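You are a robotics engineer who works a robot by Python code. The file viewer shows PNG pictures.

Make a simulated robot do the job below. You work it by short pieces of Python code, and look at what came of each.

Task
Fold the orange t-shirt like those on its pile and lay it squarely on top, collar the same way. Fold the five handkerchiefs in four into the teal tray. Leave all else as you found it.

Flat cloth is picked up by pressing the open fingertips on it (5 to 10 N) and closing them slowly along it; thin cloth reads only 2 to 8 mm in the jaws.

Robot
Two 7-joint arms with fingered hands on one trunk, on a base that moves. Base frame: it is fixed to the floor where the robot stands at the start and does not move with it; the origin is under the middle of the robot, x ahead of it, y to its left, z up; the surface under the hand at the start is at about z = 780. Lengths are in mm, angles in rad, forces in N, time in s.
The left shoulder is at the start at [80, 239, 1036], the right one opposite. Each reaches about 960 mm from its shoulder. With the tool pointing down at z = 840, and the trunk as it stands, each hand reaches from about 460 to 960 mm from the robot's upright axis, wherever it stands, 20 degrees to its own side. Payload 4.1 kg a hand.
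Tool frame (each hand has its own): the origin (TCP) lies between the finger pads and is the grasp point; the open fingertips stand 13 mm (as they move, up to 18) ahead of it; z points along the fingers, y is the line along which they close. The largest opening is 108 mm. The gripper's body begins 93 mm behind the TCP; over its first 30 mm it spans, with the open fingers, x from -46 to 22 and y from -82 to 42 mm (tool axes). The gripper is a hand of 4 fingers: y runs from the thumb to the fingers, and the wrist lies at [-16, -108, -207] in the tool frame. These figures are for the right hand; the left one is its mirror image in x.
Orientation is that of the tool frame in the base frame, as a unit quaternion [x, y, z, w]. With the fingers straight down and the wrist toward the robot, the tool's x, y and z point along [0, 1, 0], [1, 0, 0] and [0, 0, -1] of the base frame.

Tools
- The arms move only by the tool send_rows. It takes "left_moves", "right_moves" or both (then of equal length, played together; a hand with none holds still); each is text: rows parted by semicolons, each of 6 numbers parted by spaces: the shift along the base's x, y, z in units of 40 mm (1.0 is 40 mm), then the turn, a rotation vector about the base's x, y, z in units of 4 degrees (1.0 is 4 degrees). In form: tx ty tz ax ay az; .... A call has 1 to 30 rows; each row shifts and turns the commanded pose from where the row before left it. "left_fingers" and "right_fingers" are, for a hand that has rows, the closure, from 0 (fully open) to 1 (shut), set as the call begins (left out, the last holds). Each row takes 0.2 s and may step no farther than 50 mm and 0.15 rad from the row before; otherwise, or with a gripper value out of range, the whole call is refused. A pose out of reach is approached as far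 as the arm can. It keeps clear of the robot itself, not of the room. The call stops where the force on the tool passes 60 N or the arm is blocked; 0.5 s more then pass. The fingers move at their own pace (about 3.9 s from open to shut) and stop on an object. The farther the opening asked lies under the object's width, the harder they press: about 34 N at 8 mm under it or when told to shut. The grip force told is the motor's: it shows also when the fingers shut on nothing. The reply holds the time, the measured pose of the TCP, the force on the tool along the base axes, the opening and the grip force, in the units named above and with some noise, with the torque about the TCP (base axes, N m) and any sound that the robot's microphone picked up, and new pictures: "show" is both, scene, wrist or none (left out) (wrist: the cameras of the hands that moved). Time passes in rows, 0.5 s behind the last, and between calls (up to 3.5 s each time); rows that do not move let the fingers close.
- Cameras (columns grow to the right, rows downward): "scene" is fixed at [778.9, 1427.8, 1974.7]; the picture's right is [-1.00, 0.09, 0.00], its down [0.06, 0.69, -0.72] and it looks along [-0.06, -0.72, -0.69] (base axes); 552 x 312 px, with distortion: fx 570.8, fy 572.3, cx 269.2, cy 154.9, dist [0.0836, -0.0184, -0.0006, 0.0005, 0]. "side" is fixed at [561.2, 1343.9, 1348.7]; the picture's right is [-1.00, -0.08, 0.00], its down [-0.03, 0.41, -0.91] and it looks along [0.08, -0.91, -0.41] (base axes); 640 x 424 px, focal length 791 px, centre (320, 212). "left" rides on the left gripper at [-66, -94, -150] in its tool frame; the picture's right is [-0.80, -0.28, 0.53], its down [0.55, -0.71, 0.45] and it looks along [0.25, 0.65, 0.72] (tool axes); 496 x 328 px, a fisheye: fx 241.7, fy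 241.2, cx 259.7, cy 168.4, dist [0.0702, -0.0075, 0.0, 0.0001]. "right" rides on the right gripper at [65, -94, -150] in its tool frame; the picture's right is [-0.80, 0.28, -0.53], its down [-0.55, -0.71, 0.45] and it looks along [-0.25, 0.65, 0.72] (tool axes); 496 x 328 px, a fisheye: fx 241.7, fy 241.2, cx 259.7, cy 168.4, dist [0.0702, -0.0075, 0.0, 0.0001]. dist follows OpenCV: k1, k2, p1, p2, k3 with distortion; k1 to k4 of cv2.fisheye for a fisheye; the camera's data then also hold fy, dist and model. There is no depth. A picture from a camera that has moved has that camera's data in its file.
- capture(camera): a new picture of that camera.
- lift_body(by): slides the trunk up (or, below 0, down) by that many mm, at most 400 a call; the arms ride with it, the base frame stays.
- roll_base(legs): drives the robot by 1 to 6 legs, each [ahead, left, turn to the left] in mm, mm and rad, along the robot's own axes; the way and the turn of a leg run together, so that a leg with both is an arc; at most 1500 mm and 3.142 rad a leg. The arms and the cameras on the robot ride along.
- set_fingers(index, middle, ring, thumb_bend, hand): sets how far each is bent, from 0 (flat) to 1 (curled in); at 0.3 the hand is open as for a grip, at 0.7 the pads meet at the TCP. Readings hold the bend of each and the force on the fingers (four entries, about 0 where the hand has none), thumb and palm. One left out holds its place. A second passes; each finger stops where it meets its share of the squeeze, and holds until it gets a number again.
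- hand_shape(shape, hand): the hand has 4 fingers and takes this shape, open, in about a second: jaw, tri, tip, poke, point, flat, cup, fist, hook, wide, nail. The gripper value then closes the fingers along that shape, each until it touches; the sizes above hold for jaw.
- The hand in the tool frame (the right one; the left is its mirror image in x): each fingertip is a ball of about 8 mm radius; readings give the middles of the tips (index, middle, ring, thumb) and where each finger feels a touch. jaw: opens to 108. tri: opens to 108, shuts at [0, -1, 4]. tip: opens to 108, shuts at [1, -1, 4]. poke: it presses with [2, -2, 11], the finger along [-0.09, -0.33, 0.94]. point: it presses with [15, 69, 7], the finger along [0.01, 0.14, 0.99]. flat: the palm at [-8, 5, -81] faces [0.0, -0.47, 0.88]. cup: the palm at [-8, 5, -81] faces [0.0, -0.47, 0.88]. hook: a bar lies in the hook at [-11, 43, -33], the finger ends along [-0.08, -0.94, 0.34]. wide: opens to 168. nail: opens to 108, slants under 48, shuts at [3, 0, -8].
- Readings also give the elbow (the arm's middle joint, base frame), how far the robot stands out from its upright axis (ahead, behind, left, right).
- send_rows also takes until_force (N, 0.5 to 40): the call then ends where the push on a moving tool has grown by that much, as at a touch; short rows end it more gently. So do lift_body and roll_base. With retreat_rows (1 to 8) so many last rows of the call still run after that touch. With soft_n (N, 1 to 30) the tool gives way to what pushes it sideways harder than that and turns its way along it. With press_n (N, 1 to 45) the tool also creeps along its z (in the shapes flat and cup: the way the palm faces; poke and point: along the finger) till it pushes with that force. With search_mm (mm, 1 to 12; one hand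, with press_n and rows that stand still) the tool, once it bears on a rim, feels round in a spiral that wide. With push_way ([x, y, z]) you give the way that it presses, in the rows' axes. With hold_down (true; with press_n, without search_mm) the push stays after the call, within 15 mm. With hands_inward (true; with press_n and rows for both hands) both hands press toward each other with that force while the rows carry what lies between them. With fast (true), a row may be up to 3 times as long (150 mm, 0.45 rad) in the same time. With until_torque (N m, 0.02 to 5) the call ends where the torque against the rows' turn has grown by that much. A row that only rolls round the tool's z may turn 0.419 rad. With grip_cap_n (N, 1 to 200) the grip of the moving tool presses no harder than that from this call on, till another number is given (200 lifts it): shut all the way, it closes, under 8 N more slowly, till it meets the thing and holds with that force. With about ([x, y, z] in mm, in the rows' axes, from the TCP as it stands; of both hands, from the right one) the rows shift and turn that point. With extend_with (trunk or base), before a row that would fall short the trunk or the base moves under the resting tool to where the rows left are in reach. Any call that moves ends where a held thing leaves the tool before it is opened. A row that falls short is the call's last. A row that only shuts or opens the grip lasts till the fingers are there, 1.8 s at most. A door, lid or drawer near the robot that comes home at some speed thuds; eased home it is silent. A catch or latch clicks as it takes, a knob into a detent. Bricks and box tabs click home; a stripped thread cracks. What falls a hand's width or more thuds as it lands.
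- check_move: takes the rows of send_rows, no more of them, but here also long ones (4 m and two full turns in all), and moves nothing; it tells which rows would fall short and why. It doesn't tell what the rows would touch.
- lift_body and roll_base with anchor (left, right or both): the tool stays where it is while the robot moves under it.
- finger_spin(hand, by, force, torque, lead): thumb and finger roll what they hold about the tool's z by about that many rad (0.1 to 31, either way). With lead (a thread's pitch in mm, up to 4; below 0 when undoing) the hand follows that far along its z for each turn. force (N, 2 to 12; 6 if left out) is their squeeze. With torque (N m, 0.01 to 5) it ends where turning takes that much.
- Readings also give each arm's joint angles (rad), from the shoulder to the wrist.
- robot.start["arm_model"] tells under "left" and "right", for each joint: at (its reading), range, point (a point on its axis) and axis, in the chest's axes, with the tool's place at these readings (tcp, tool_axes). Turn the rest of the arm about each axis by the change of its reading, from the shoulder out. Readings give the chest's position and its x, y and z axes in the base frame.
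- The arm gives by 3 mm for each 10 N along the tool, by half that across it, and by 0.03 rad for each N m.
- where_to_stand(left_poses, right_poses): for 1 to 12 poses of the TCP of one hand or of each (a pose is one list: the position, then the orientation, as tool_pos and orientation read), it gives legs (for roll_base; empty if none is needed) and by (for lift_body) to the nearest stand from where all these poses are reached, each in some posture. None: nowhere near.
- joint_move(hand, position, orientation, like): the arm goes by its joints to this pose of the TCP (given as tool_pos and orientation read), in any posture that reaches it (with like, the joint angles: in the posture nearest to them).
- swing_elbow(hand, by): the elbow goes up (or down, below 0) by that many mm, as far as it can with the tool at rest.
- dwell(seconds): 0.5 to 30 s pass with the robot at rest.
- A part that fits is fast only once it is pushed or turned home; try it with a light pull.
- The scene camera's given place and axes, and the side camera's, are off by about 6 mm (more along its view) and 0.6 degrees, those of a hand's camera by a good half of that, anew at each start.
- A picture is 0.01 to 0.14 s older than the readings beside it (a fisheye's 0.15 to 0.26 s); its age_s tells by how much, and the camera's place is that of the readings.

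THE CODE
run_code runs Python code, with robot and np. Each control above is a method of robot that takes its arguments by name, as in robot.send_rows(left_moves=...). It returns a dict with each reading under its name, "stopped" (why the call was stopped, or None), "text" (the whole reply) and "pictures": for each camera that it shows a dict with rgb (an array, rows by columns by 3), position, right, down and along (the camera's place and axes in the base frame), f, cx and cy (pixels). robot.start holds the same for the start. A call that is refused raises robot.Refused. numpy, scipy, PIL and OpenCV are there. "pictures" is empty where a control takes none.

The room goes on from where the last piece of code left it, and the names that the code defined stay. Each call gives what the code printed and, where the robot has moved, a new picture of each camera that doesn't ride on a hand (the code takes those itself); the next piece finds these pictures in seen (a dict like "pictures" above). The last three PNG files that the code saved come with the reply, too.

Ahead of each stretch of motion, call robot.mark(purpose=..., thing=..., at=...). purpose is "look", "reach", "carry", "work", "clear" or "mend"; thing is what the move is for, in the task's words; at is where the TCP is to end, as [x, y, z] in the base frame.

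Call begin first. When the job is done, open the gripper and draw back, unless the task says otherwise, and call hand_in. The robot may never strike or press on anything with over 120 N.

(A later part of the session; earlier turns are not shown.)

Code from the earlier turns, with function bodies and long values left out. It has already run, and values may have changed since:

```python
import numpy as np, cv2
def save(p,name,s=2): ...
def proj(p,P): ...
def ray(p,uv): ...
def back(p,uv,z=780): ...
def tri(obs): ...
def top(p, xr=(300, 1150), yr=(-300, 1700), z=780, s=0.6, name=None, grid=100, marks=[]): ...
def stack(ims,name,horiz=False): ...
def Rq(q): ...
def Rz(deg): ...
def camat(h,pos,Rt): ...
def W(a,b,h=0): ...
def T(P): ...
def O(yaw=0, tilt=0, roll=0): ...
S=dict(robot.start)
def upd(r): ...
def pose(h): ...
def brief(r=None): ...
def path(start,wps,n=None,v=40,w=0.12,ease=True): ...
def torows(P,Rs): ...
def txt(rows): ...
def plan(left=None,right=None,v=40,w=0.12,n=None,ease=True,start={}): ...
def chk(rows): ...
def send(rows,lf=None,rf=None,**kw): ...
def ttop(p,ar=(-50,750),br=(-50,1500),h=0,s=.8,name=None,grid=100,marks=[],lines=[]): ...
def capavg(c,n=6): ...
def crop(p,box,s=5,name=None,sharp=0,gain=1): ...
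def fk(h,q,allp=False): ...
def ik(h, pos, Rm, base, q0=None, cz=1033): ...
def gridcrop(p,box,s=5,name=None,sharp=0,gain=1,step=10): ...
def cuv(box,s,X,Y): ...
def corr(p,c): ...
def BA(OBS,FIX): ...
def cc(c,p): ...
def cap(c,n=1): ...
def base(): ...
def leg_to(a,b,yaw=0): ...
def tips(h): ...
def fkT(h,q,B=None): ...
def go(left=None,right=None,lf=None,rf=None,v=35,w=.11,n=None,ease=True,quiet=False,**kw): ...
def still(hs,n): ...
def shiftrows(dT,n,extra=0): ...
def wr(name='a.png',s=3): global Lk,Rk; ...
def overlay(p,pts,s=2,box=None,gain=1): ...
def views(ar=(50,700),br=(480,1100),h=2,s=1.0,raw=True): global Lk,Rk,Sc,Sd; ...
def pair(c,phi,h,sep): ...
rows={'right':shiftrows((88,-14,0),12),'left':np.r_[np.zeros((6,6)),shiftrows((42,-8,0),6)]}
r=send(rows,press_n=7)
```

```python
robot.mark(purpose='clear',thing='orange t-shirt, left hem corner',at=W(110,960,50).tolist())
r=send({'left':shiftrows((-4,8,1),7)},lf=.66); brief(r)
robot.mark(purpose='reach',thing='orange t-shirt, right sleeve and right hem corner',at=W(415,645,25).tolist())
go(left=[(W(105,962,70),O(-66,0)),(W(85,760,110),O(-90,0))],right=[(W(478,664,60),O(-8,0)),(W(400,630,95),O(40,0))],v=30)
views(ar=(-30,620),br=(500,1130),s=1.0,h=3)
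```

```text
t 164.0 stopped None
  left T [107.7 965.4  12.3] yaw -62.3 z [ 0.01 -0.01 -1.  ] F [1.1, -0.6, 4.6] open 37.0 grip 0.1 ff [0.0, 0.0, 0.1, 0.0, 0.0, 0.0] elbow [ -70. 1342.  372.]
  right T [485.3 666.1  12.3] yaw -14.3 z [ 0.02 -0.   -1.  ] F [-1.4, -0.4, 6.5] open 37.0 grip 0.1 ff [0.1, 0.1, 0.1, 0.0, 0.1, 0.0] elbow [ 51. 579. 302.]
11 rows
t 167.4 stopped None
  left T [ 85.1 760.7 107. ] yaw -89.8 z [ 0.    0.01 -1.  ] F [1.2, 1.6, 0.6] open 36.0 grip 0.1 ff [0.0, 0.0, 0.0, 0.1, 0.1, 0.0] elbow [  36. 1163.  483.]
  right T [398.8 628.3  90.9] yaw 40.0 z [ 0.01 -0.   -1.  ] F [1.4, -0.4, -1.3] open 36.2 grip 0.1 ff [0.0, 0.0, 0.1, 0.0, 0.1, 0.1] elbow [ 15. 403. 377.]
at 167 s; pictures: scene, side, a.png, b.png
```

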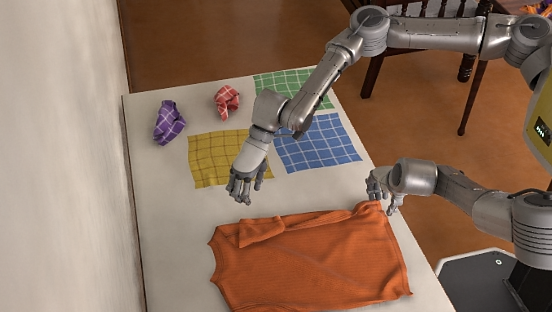

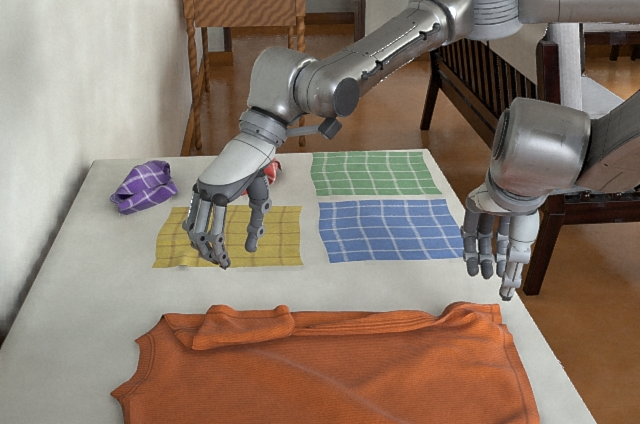

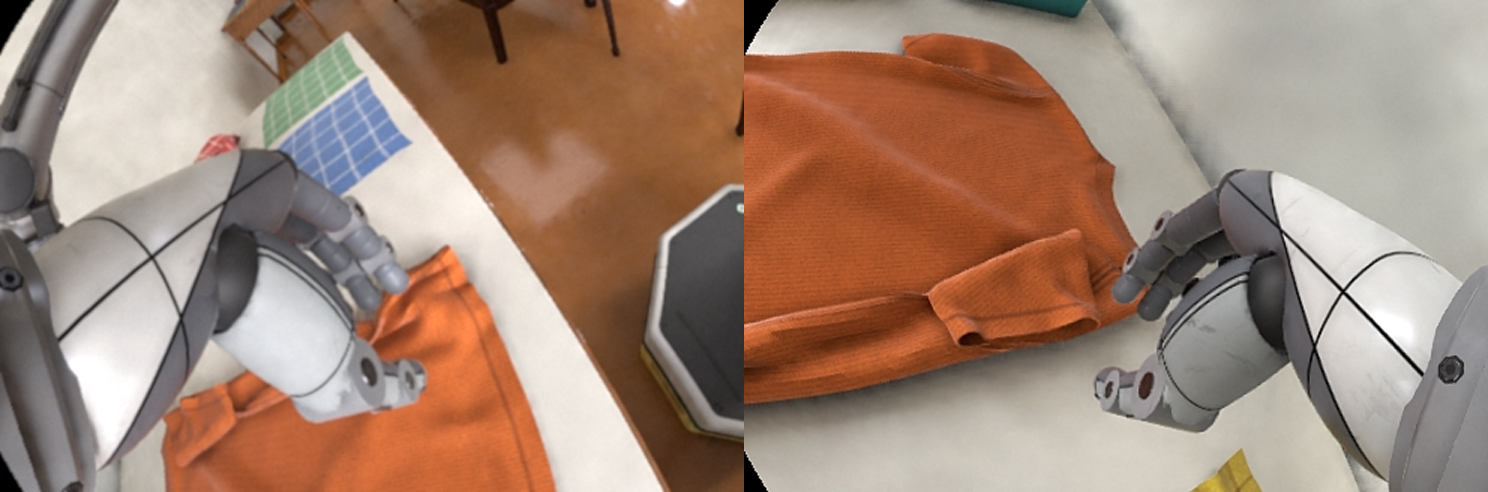

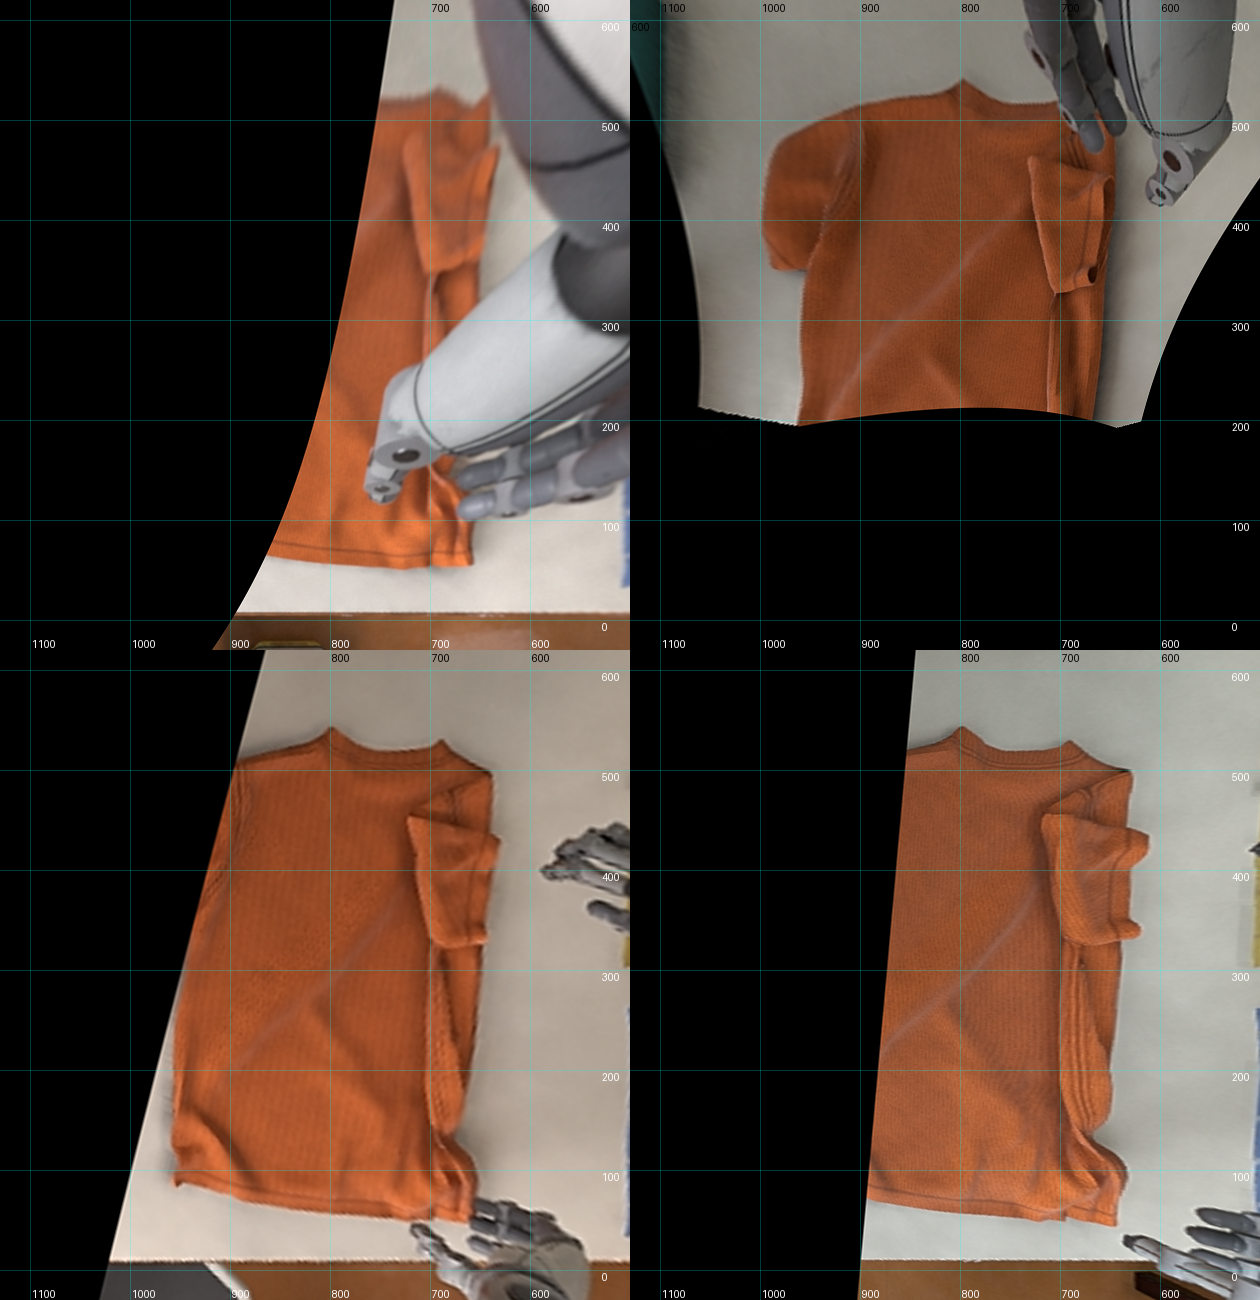

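```python
Lk=cap('left',8); Rk=cap('right',6); Sc=cap('scene',8); Sd=cap('side',6)
stack([gridcrop(Lk,(240,150,360,270),6,None,.8,1.1),gridcrop(Rk,(110,130,270,250),6,None,.3,1.4)],'a.png',True)
stack([gridcrop(Sd,(150,290,310,370),5,None,.3,1.3),gridcrop(Sd,(410,290,550,370),5,None,.3,1.3)],'b.png',True)
gridcrop(Rk,(70,0,260,110),6,'c.png',.3,1.5)
```

```text
at 167 s; pictures: a.png, b.png, c.png
```

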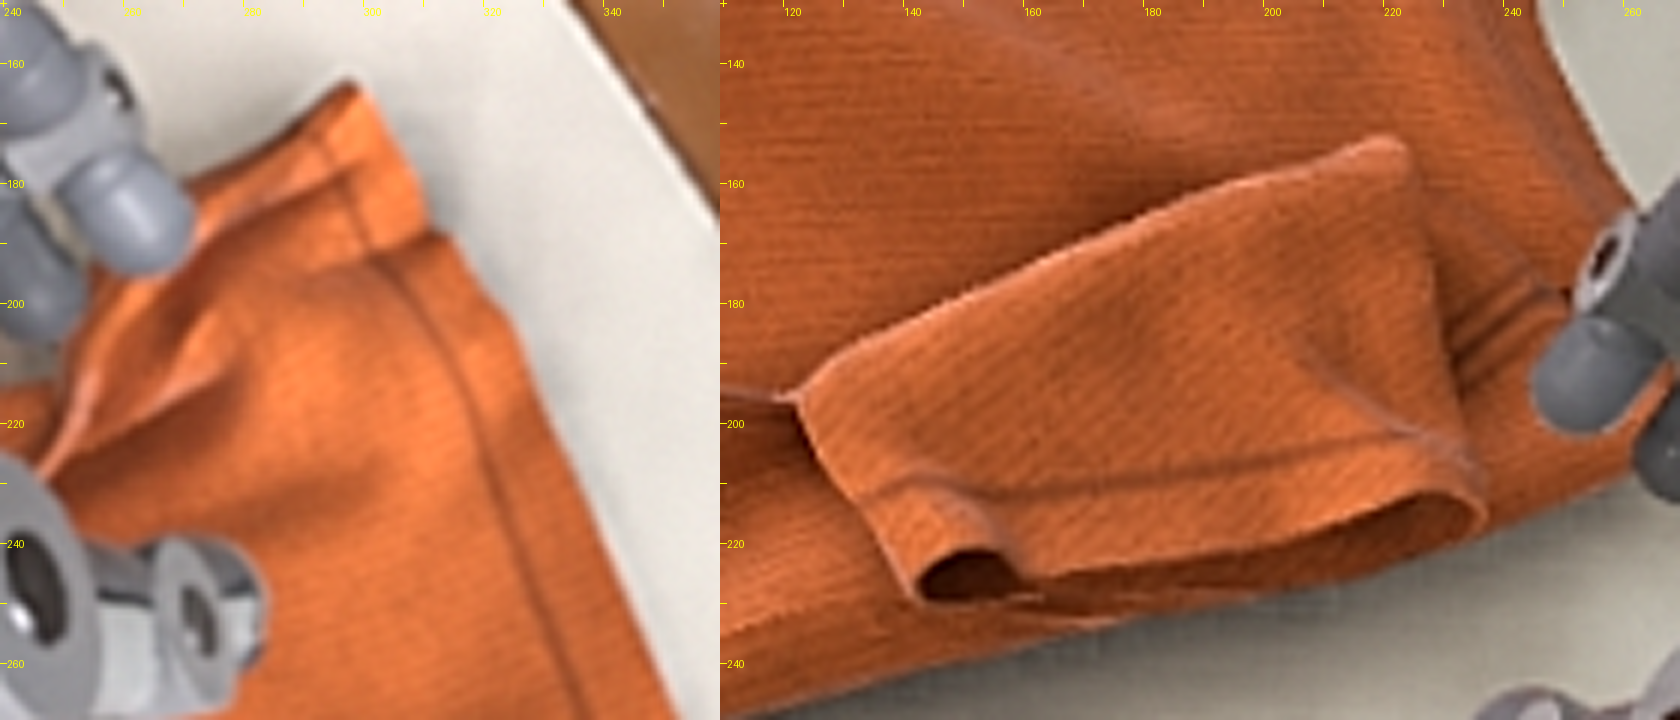

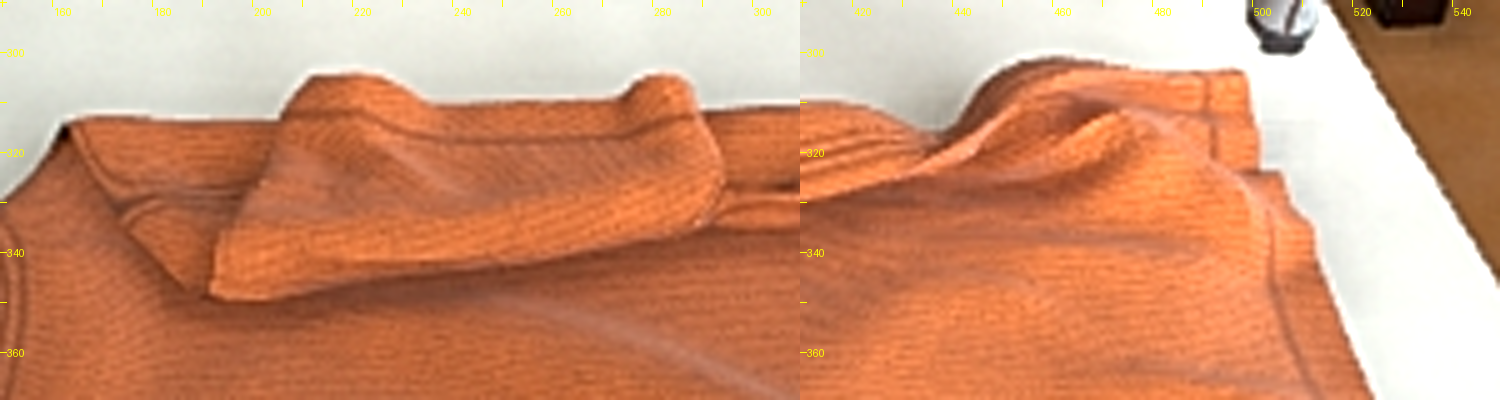

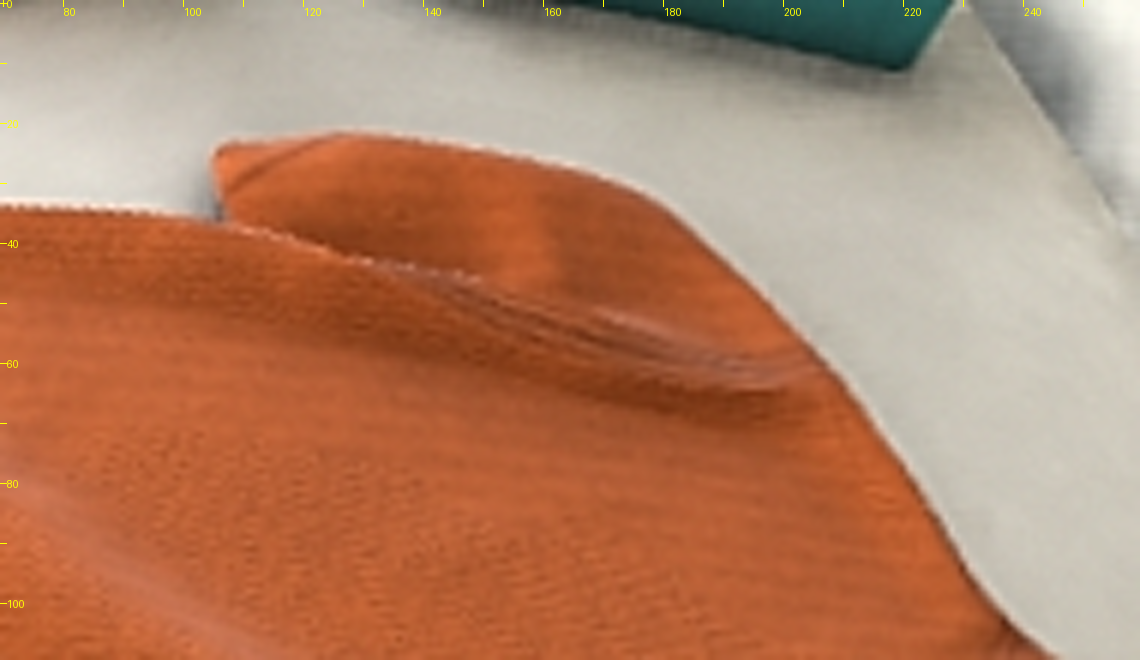

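```python
for n,o in dict(cufftip=[(Rk,(237,215)),(Sd,(207,312))],looptop=[(Rk,(226,211)),(Sd,(218,304.5))],cuffmid=[(Rk,(190,223)),(Sd,(245,310))],crease=[(Rk,(222,153)),(Sd,(192,349))],hem=[(Lk,(298,163)),(Sd,(499,303.5))],pleat=[(Lk,(312,188)),(Sd,(506,324))]).items():
    X,e=tri(o); print(n,T(X).round(),np.round(e,1))
rows=plan(left=[(W(72,677,15),O(-96,1.8)),(W(74,720,62),O(-96,10)),(W(80,775,25),O(-96,25))],right=[(W(424,655,20),O(40,1.8)),(W(428,740,95),O(40,0)),(W(432,822,25),O(35,0))]); print(chk(rows))
```

```text
cufftip [438. 647.  13.] [0.7 0.7]
looptop [421. 653.  26.] [2.6 2.6]
cuffmid [385. 655.  16.] [4.4 4.4]
crease [455. 727.  11.] [1.1 1.1]
hem [ 52. 671.  20.] [0.6 0.6]
pleat [ 53. 706.  11.] [1.1 1.1]
every row is in reach
left fingertips at the last pose, as now bent (base frame): [[399.0, 497.0, 815.0], [417.0, 498.0, 815.0], [435.0, 501.0, 818.0], [407.0, 545.0, 794.0]]
right fingertips at the last pose, as now bent (base frame): [[758.0, 653.0, 804.0], [771.0, 639.0, 803.0], [783.0, 627.0, 807.0], [729.0, 609.0, 805.0]]
at 167 s; pictures: scene, side
```

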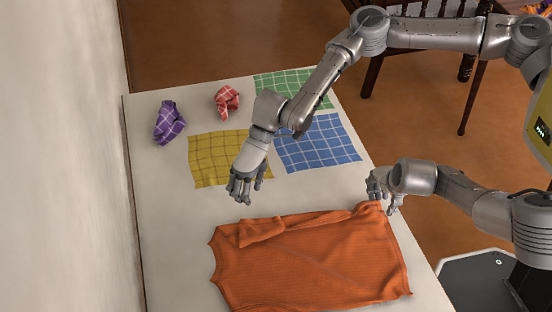

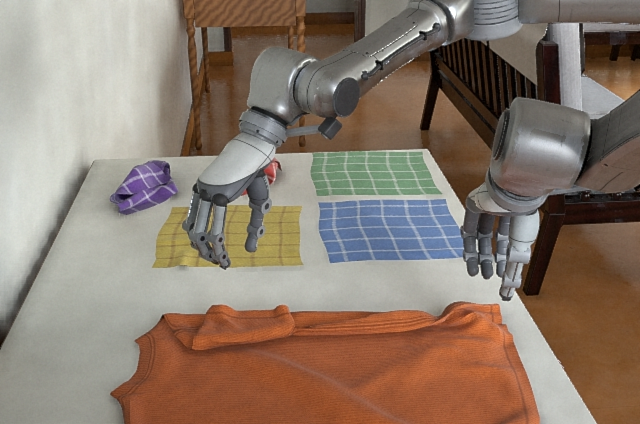

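```python
go(left=[(W(72,690,60),O(-96,1.8)),(W(70,676,14.5),O(-96,1.8))],right=[(W(420,655,55),O(40,1.8)),(W(422,657,21.5),O(40,1.8))],v=25)
wr('c.png')
r=send(still(('left','right'),1),lf=1,rf=1); brief(r)
robot.mark(purpose='work',thing='orange t-shirt, fold right side in',at=W(422,815,24).tolist())
go(left=[(W(70,682,50),O(-96,4)),(W(72,712,78),O(-96,10))],right=[(W(424,675,65),O(40,0)),(W(424,742,110),O(40,0))],v=20)
views(ar=(-30,620),br=(500,1130),s=1.0,h=3)
```

```text
7 rows
t 169.9 stopped None
  left T [ 69.8 675.7  14.6] yaw -96.0 z [-0.   -0.03 -1.  ] F [0.7, 0.0, 1.2] open 36.5 grip 0.0 ff [0.0, 0.1, 0.0, 0.1, 0.1, 0.1] elbow [  60. 1086.  390.]
  right T [421.8 658.   22.1] yaw 40.2 z [ 0.02  0.02 -1.  ] F [1.1, -0.2, -2.7] open 36.2 grip 0.0 ff [0.2, 0.0, 0.0, 0.0, 0.0, 0.0] elbow [ 33. 454. 330.]
t 172.4 stopped None
  left T [ 69.9 675.7  14.8] yaw -96.0 z [-0.   -0.03 -1.  ] F [0.6, 0.1, 1.2] open 0.0 grip 33.9 ff [0.0, 0.0, 0.0, 0.0, 0.0, 0.0] elbow [  60. 1086.  390.]
  right T [422.  657.7  22. ] yaw 40.2 z [ 0.02  0.02 -1.  ] F [1.0, -0.2, -2.3] open 0.0 grip 33.5 ff [0.0, 0.0, 0.0, 0.0, 0.0, 0.0] elbow [ 33. 454. 330.]
8 rows
t 175.3 stopped None
  left T [ 72.3 712.6  77.7] yaw -96.0 z [-0.02 -0.17 -0.99] F [0.2, 1.1, -0.4] open 0.0 grip 33.6 ff [0.0, 0.0, 0.0, 0.0, 0.0, 0.1] elbow [  48. 1151.  428.]
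  right T [423.5 742.3 109.8] yaw 39.9 z [ 0.  0. -1.] F [1.3, -0.7, -0.9] open 0.0 grip 34.1 ff [0.0, 0.0, 0.1, 0.1, 0.0, 0.0] elbow [ 51. 492. 382.]
at 175 s; pictures: scene, side, c.png, a.png, b.png
```

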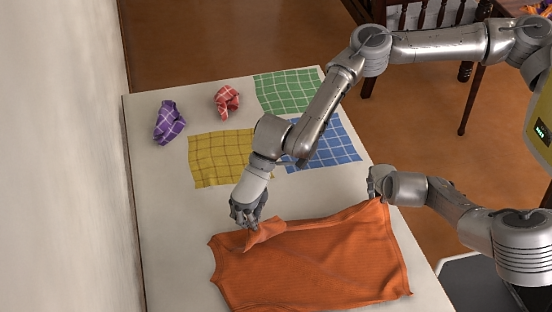

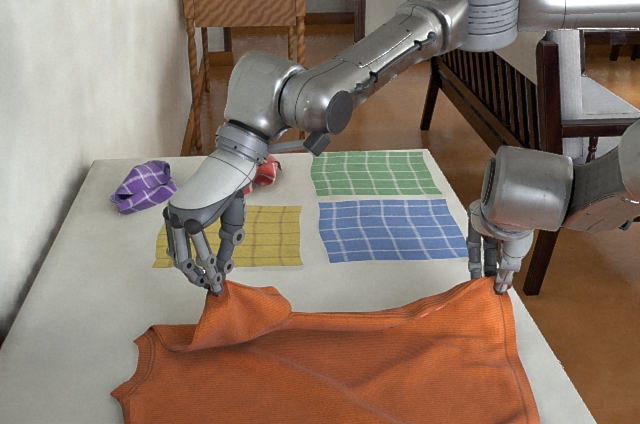

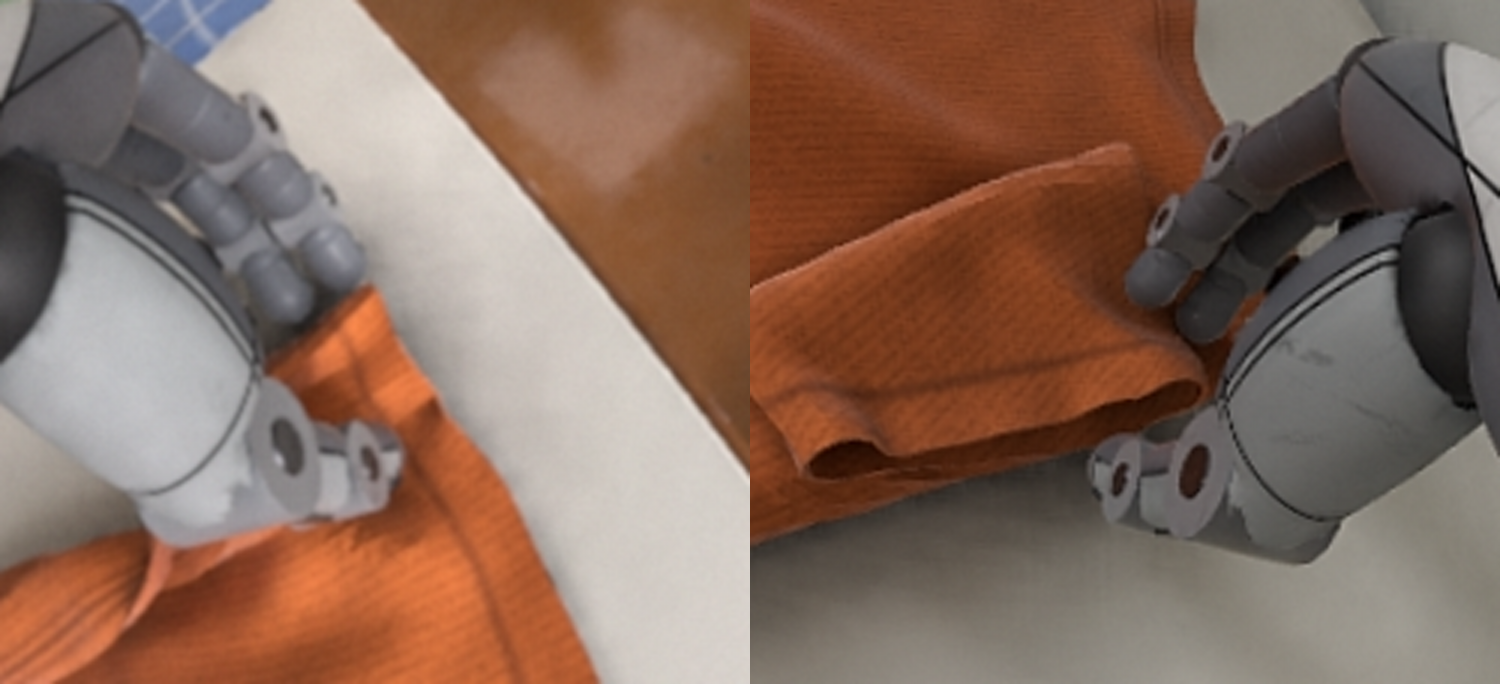

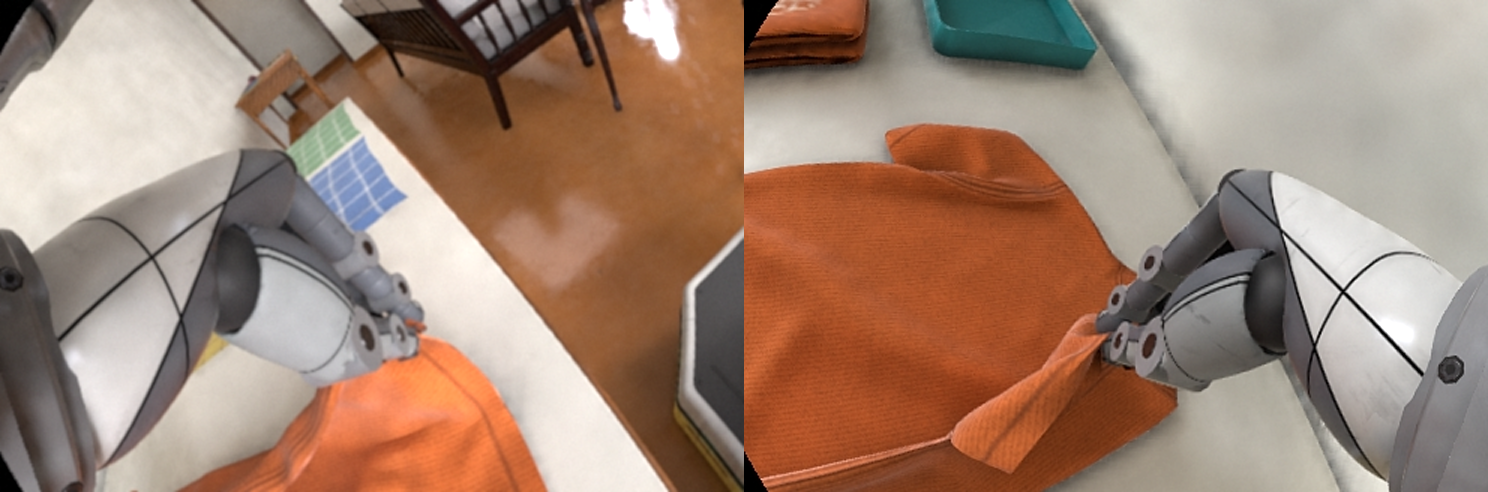

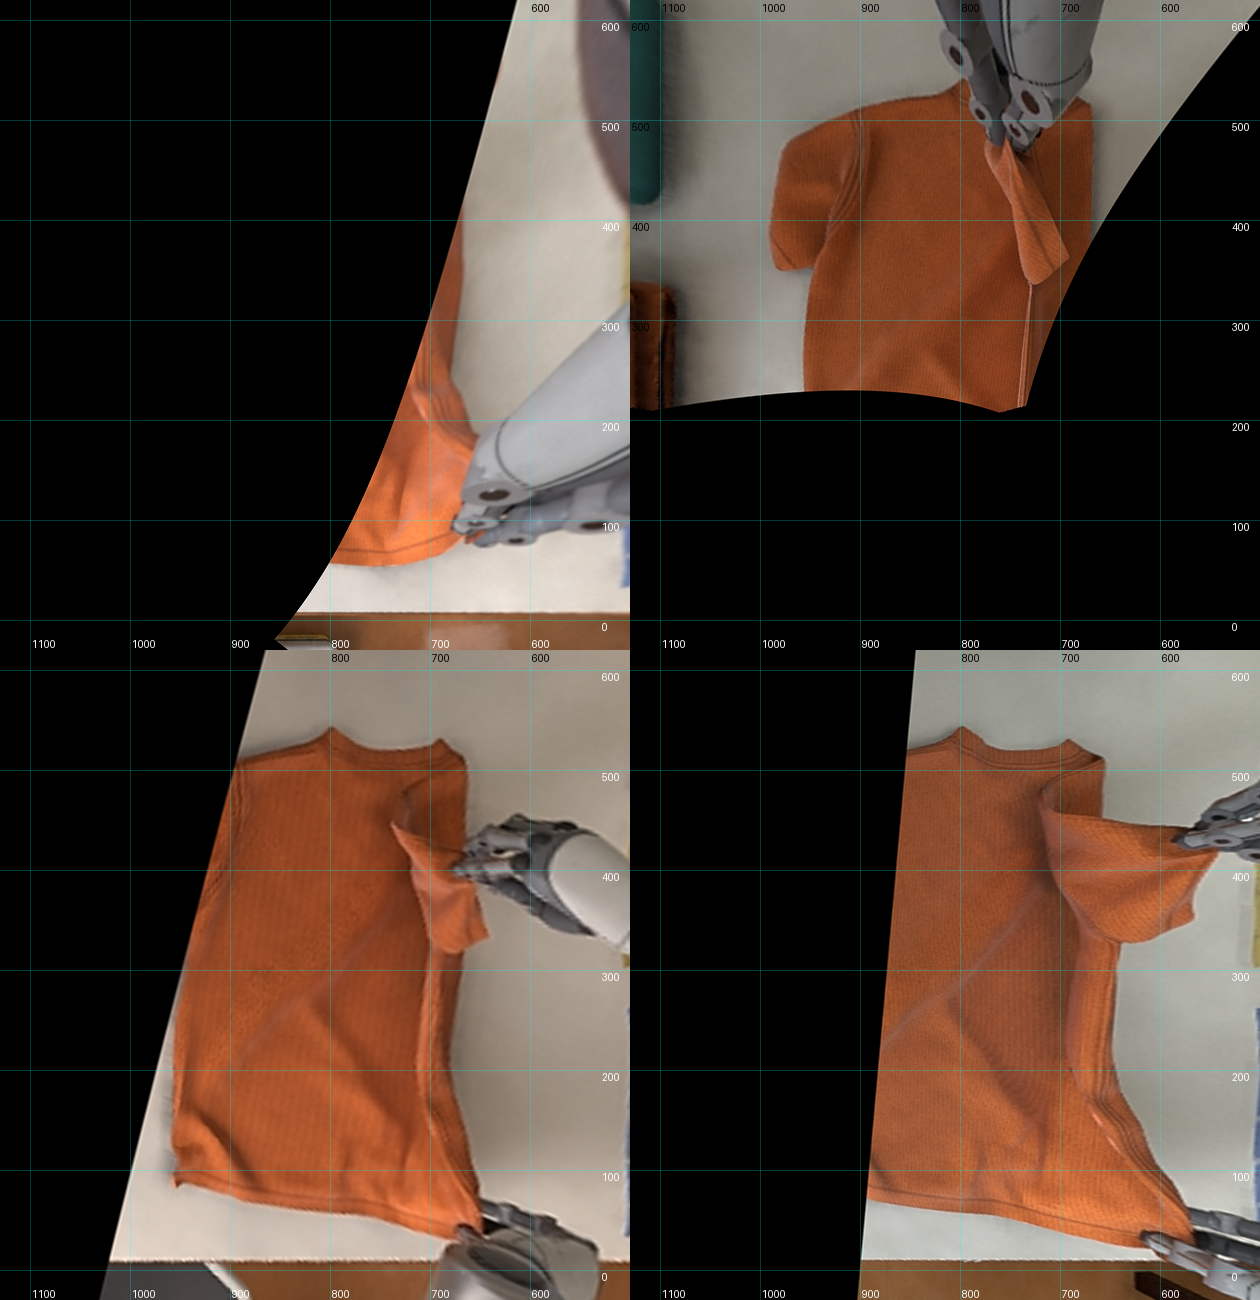

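```python
go(left=[(W(68,692,54),O(-96,12)),(W(70,718,42),O(-96,20)),(W(73,748,28),O(-96,26))],right=[(W(423,755,90),O(40,0)),(W(422,780,62),O(40,-3)),(W(421,800,28),O(40,-6))],v=15)
r=send({'left':shiftrows((2,26,3),7),'right':shiftrows((0,20,2),7)},lf=.66,rf=.66); brief(r)
robot.mark(purpose='clear',thing='orange t-shirt, right flap',at=W(400,830,110).tolist())
go(left=[(W(77,790,75),O(-92,18)),(W(150,960,130),O(-60,0))],right=[(W(418,824,70),O(40,0)),(W(300,760,150),O(35,0))],v=32)
views(ar=(-30,620),br=(500,1130),s=1.0,h=3)
```

```text
8 rows
t 178.3 stopped None
  left T [ 72.8 746.9  28.1] yaw -96.0 z [-0.04 -0.44 -0.9 ] F [-0.2, 0.5, -0.2] open 0.0 grip 34.2 ff [0.0, 0.0, 0.1, 0.1, 0.0, 0.1] elbow [  31. 1201.  371.]
  right T [422.1 799.7  28.7] yaw 40.0 z [-0.08 -0.07 -0.99] F [1.7, -0.6, -0.8] open 0.0 grip 33.6 ff [0.0, 0.0, 0.0, 0.0, 0.1, 0.0] elbow [ 57. 595. 333.]
t 180.9 stopped None
  left T [ 74.2 773.1  30.9] yaw -96.0 z [-0.04 -0.44 -0.9 ] F [-0.5, 0.7, -1.1] open 37.2 grip 0.1 ff [0.1, 0.1, 0.0, 0.1, 0.1, 0.1] elbow [  28. 1212.  389.]
  right T [421.1 819.7  30.5] yaw 40.0 z [-0.08 -0.07 -0.99] F [-0.4, 0.2, -1.2] open 37.5 grip 0.0 ff [0.1, 0.0, 0.0, 0.1, 0.0, 0.1] elbow [ 56. 613. 331.]
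9 rows
t 183.8 stopped None
  left T [150.4 959.8 129.8] yaw -60.0 z [ 0. -0. -1.] F [-0.6, 1.4, 0.6] open 37.2 grip 0.0 ff [0.0, 0.0, 0.0, 0.0, 0.0, 0.0] elbow [ -67. 1335.  457.]
  right T [299.9 759.7 150. ] yaw 35.1 z [-0.  0. -1.] F [1.7, -1.0, -2.0] open 37.5 grip 0.0 ff [0.0, 0.1, 0.0, 0.0, 0.0, 0.0] elbow [ 19. 410. 427.]
at 184 s; pictures: scene, side, a.png, b.png
```

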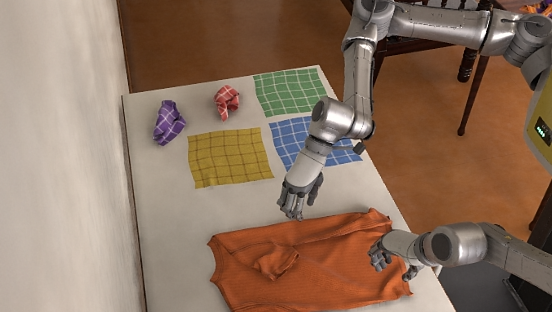

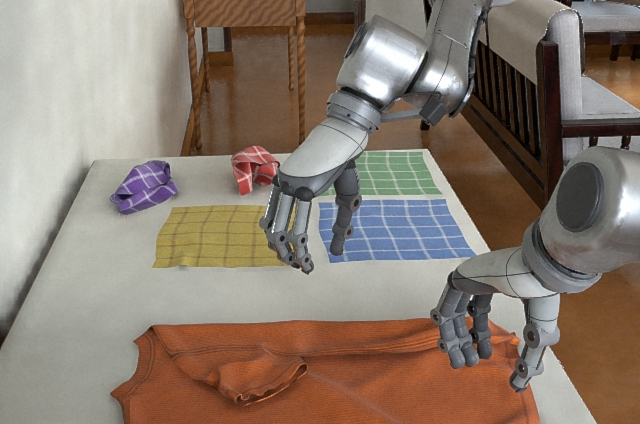

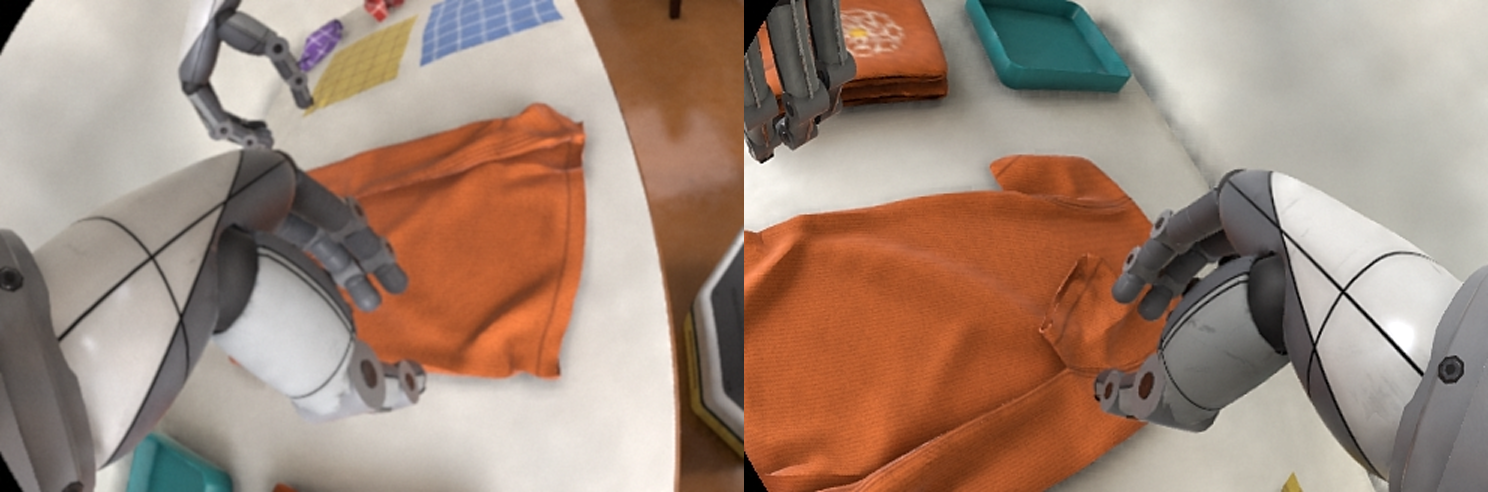

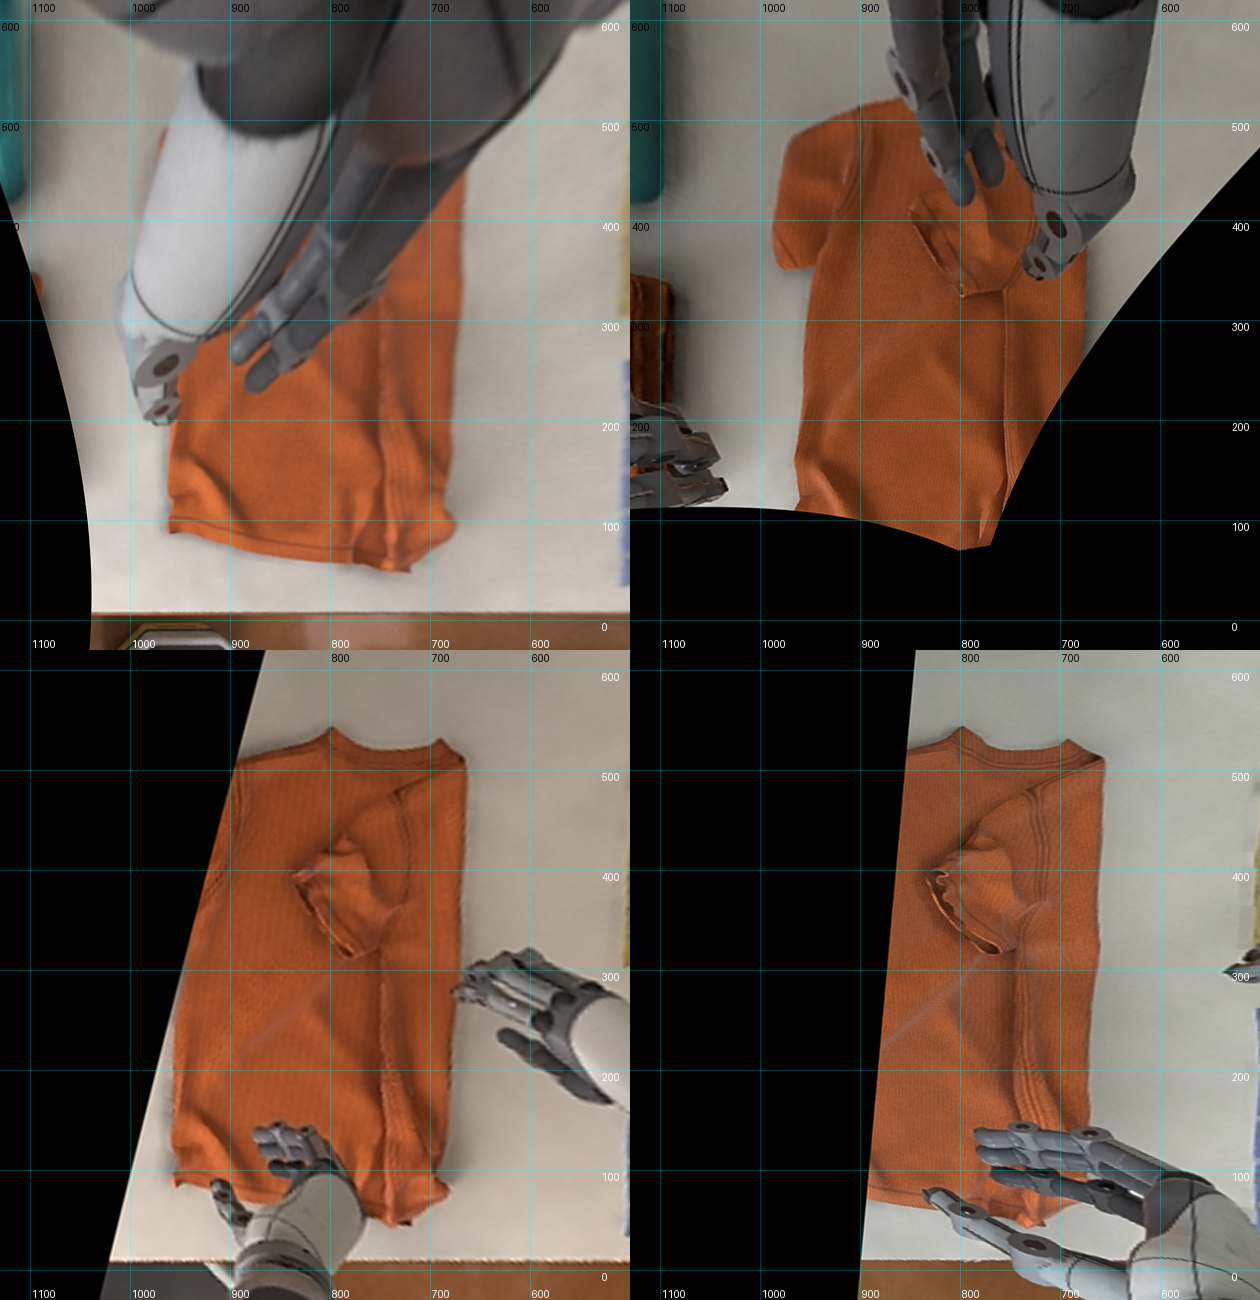

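```python
robot.mark(purpose='reach',thing='orange t-shirt, left sleeve and left hem corner',at=W(440,965,14).tolist())
go(left=[(W(330,990,110),O(-60,0)),(W(438,966,60),O(-62,1.8))],right=[(W(170,840,120),O(65,0)),(W(106,938,60),O(84,1.8))],v=32)
Lk=cap('left',3);Rk=cap('right',3)
stack([ttop(Lk,ar=(300,560),br=(820,1080),s=2.5,h=5,grid=50,marks=tips('left')),ttop(Rk,ar=(0,260),br=(820,1080),s=2.5,h=5,grid=50,marks=tips('right'))],'b.png',True)
stack([crop(Lk,(150,60,450,328),2.6),crop(Rk,(60,60,360,328),2.6,gain=1.3)],'a.png',True)
```

```text
Traceback (most recent call last):
  File "code65", line 3, in <module>
    go(left=[(W(330,990,110),O(-60,0)),(W(438,966,60),O(-62,1.8))],right=[(W(170,840,120),O(65,0)),(W(106,938,60),O(84,1.8))],v=32)
    ~~^^^^^^^^^^^^^^^^^^^^^^^^^^^^^^^^^^^^^^^^^^^^^^^^^^^^^^^^^^^^^^^^^^^^^^^^^^^^^^^^^^^^^^^^^^^^^^^^^^^^^^^^^^^^^^^^^^^^^^^^^^^^^
  File "code15", line 4, in go
    if not c.startswith('every row is in reach'): raise RuntimeError(c)
                                                  ^^^^^^^^^^^^^^^^^^^^^
RuntimeError: left hand would fall short: row 11 (row 11: the arm is stretched; short by 5.0 mm and 0.0 rad; the last pose is in reach with the trunk moved by -50.0 mm; with extend_with the robot looks for a place from which the rows are in reach)
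left fingertips at the last pose, as now bent (base frame): [[737.0, 745.0, 839.0], [752.0, 757.0, 839.0], [765.0, 767.0, 842.0], [713.0, 794.0, 839.0]]
right fingertips at the last pose, as now bent (base frame): [[395.0, 713.0, 839.0], [414.0, 714.0, 839.0], [431.0, 716.0, 843.0], [409.0, 661.0, 838.0]]
at 184 s; pictures: scene, side
```

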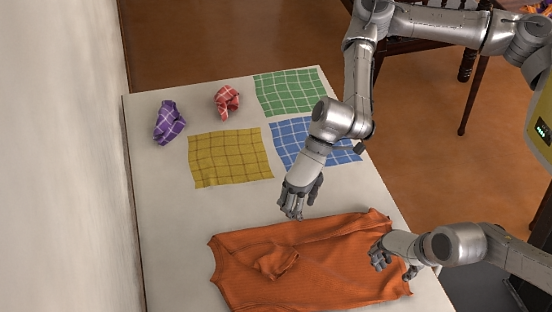

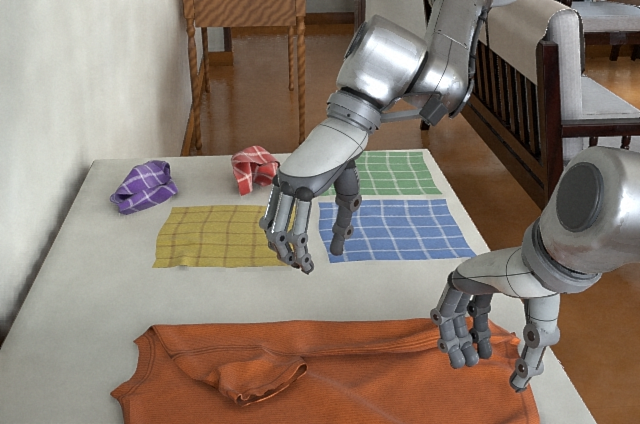

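```python
cz=S['chest position'][2]; print(cz)
ps=[('left',440,965,13,-60,0),('left',432,760,25,-55,12),('right',106,938,13,84,0),('right',95,828,25,84,20),('left',495,835,13,-15,0),('right',488,682,13,5,0),('left',85,865,30,-35,5),('right',75,705,30,25,5)]
for B in[(-414,817,0),(-390,800,0),(-375,790,0),(-360,790,0)]:
  for c in(cz,cz+40): print(B,round(c),[round(float(ik(h,W(a,b,hh),O(y,t),B,cz=c)[0]),1) for h,a,b,hh,y,t in ps])
```

```text
1163.1
(-414, 817, 0) 1163 [13.9, 2.0, 0.0, 0.0, 26.5, 4.6, 0.0, 0.0]
(-414, 817, 0) 1203 [21.3, 10.8, 0.0, 0.0, 35.3, 13.0, 0.0, 0.0]
(-390, 800, 0) 1163 [0.0, 0.0, 0.0, 0.0, 6.2, 0.0, 0.0, 0.0]
(-390, 800, 0) 1203 [5.8, 0.0, 0.0, 0.0, 14.7, 0.0, 0.0, 0.0]
(-375, 790, 0) 1163 [0.0, 0.0, 0.0, 0.0, 0.0, 0.0, 0.0, 0.0]
(-375, 790, 0) 1203 [0.0, 0.0, 0.0, 0.0, 2.2, 0.0, 0.0, 0.0]
(-360, 790, 0) 1163 [0.0, 0.0, 0.0, 0.0, 0.0, 0.0, 0.0, 0.0]
(-360, 790, 0) 1203 [0.0, 0.0, 0.0, 0.0, 0.0, 0.0, 0.0, 0.0]
at 184 s; pictures: none, as the robot has not moved
```

```python
robot.mark(purpose='reach',thing='orange t-shirt, left sleeve and left hem corner',at=W(440,965,14).tolist())
r=upd(robot.roll_base(legs=[leg_to(-368,805)])); print(base())
go(left=[(W(340,985,110),O(-60,0)),(W(438,966,60),O(-60,1.8))],right=[(W(180,840,120),O(65,0)),(W(106,938,60),O(84,1.8))],v=32)
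Lk=cap('left',3);Rk=cap('right',3)
stack([ttop(Lk,ar=(300,560),br=(820,1080),s=2.5,h=5,grid=50,marks=tips('left')),ttop(Rk,ar=(0,260),br=(820,1080),s=2.5,h=5,grid=50,marks=tips('right'))],'b.png',True)
stack([crop(Lk,(150,60,450,328),2.6),crop(Rk,(60,60,360,328),2.6,gain=1.3)],'a.png',True)
```

```text
(np.float64(-367.73329322677415), np.float64(805.4052862084973), np.float64(0.1975782967370776))
12 rows
t 188.8 stopped None
  left T [439.4 967.3  60.1] yaw -59.9 z [ 0.02 -0.03 -1.  ] F [-0.4, 1.3, -1.0] open 37.2 grip 0.0 ff [0.0, 0.1, 0.1, 0.0, 0.0, 0.0] elbow [  78. 1183.  362.]
  right T [107.1 938.7  59.2] yaw 84.0 z [-0.    0.03 -1.  ] F [0.0, -0.9, -1.4] open 37.5 grip 0.1 ff [0.0, 0.1, 0.0, 0.1, 0.1, 0.1] elbow [ 98. 493. 359.]
at 189 s; pictures: scene, side, b.png, a.png
```

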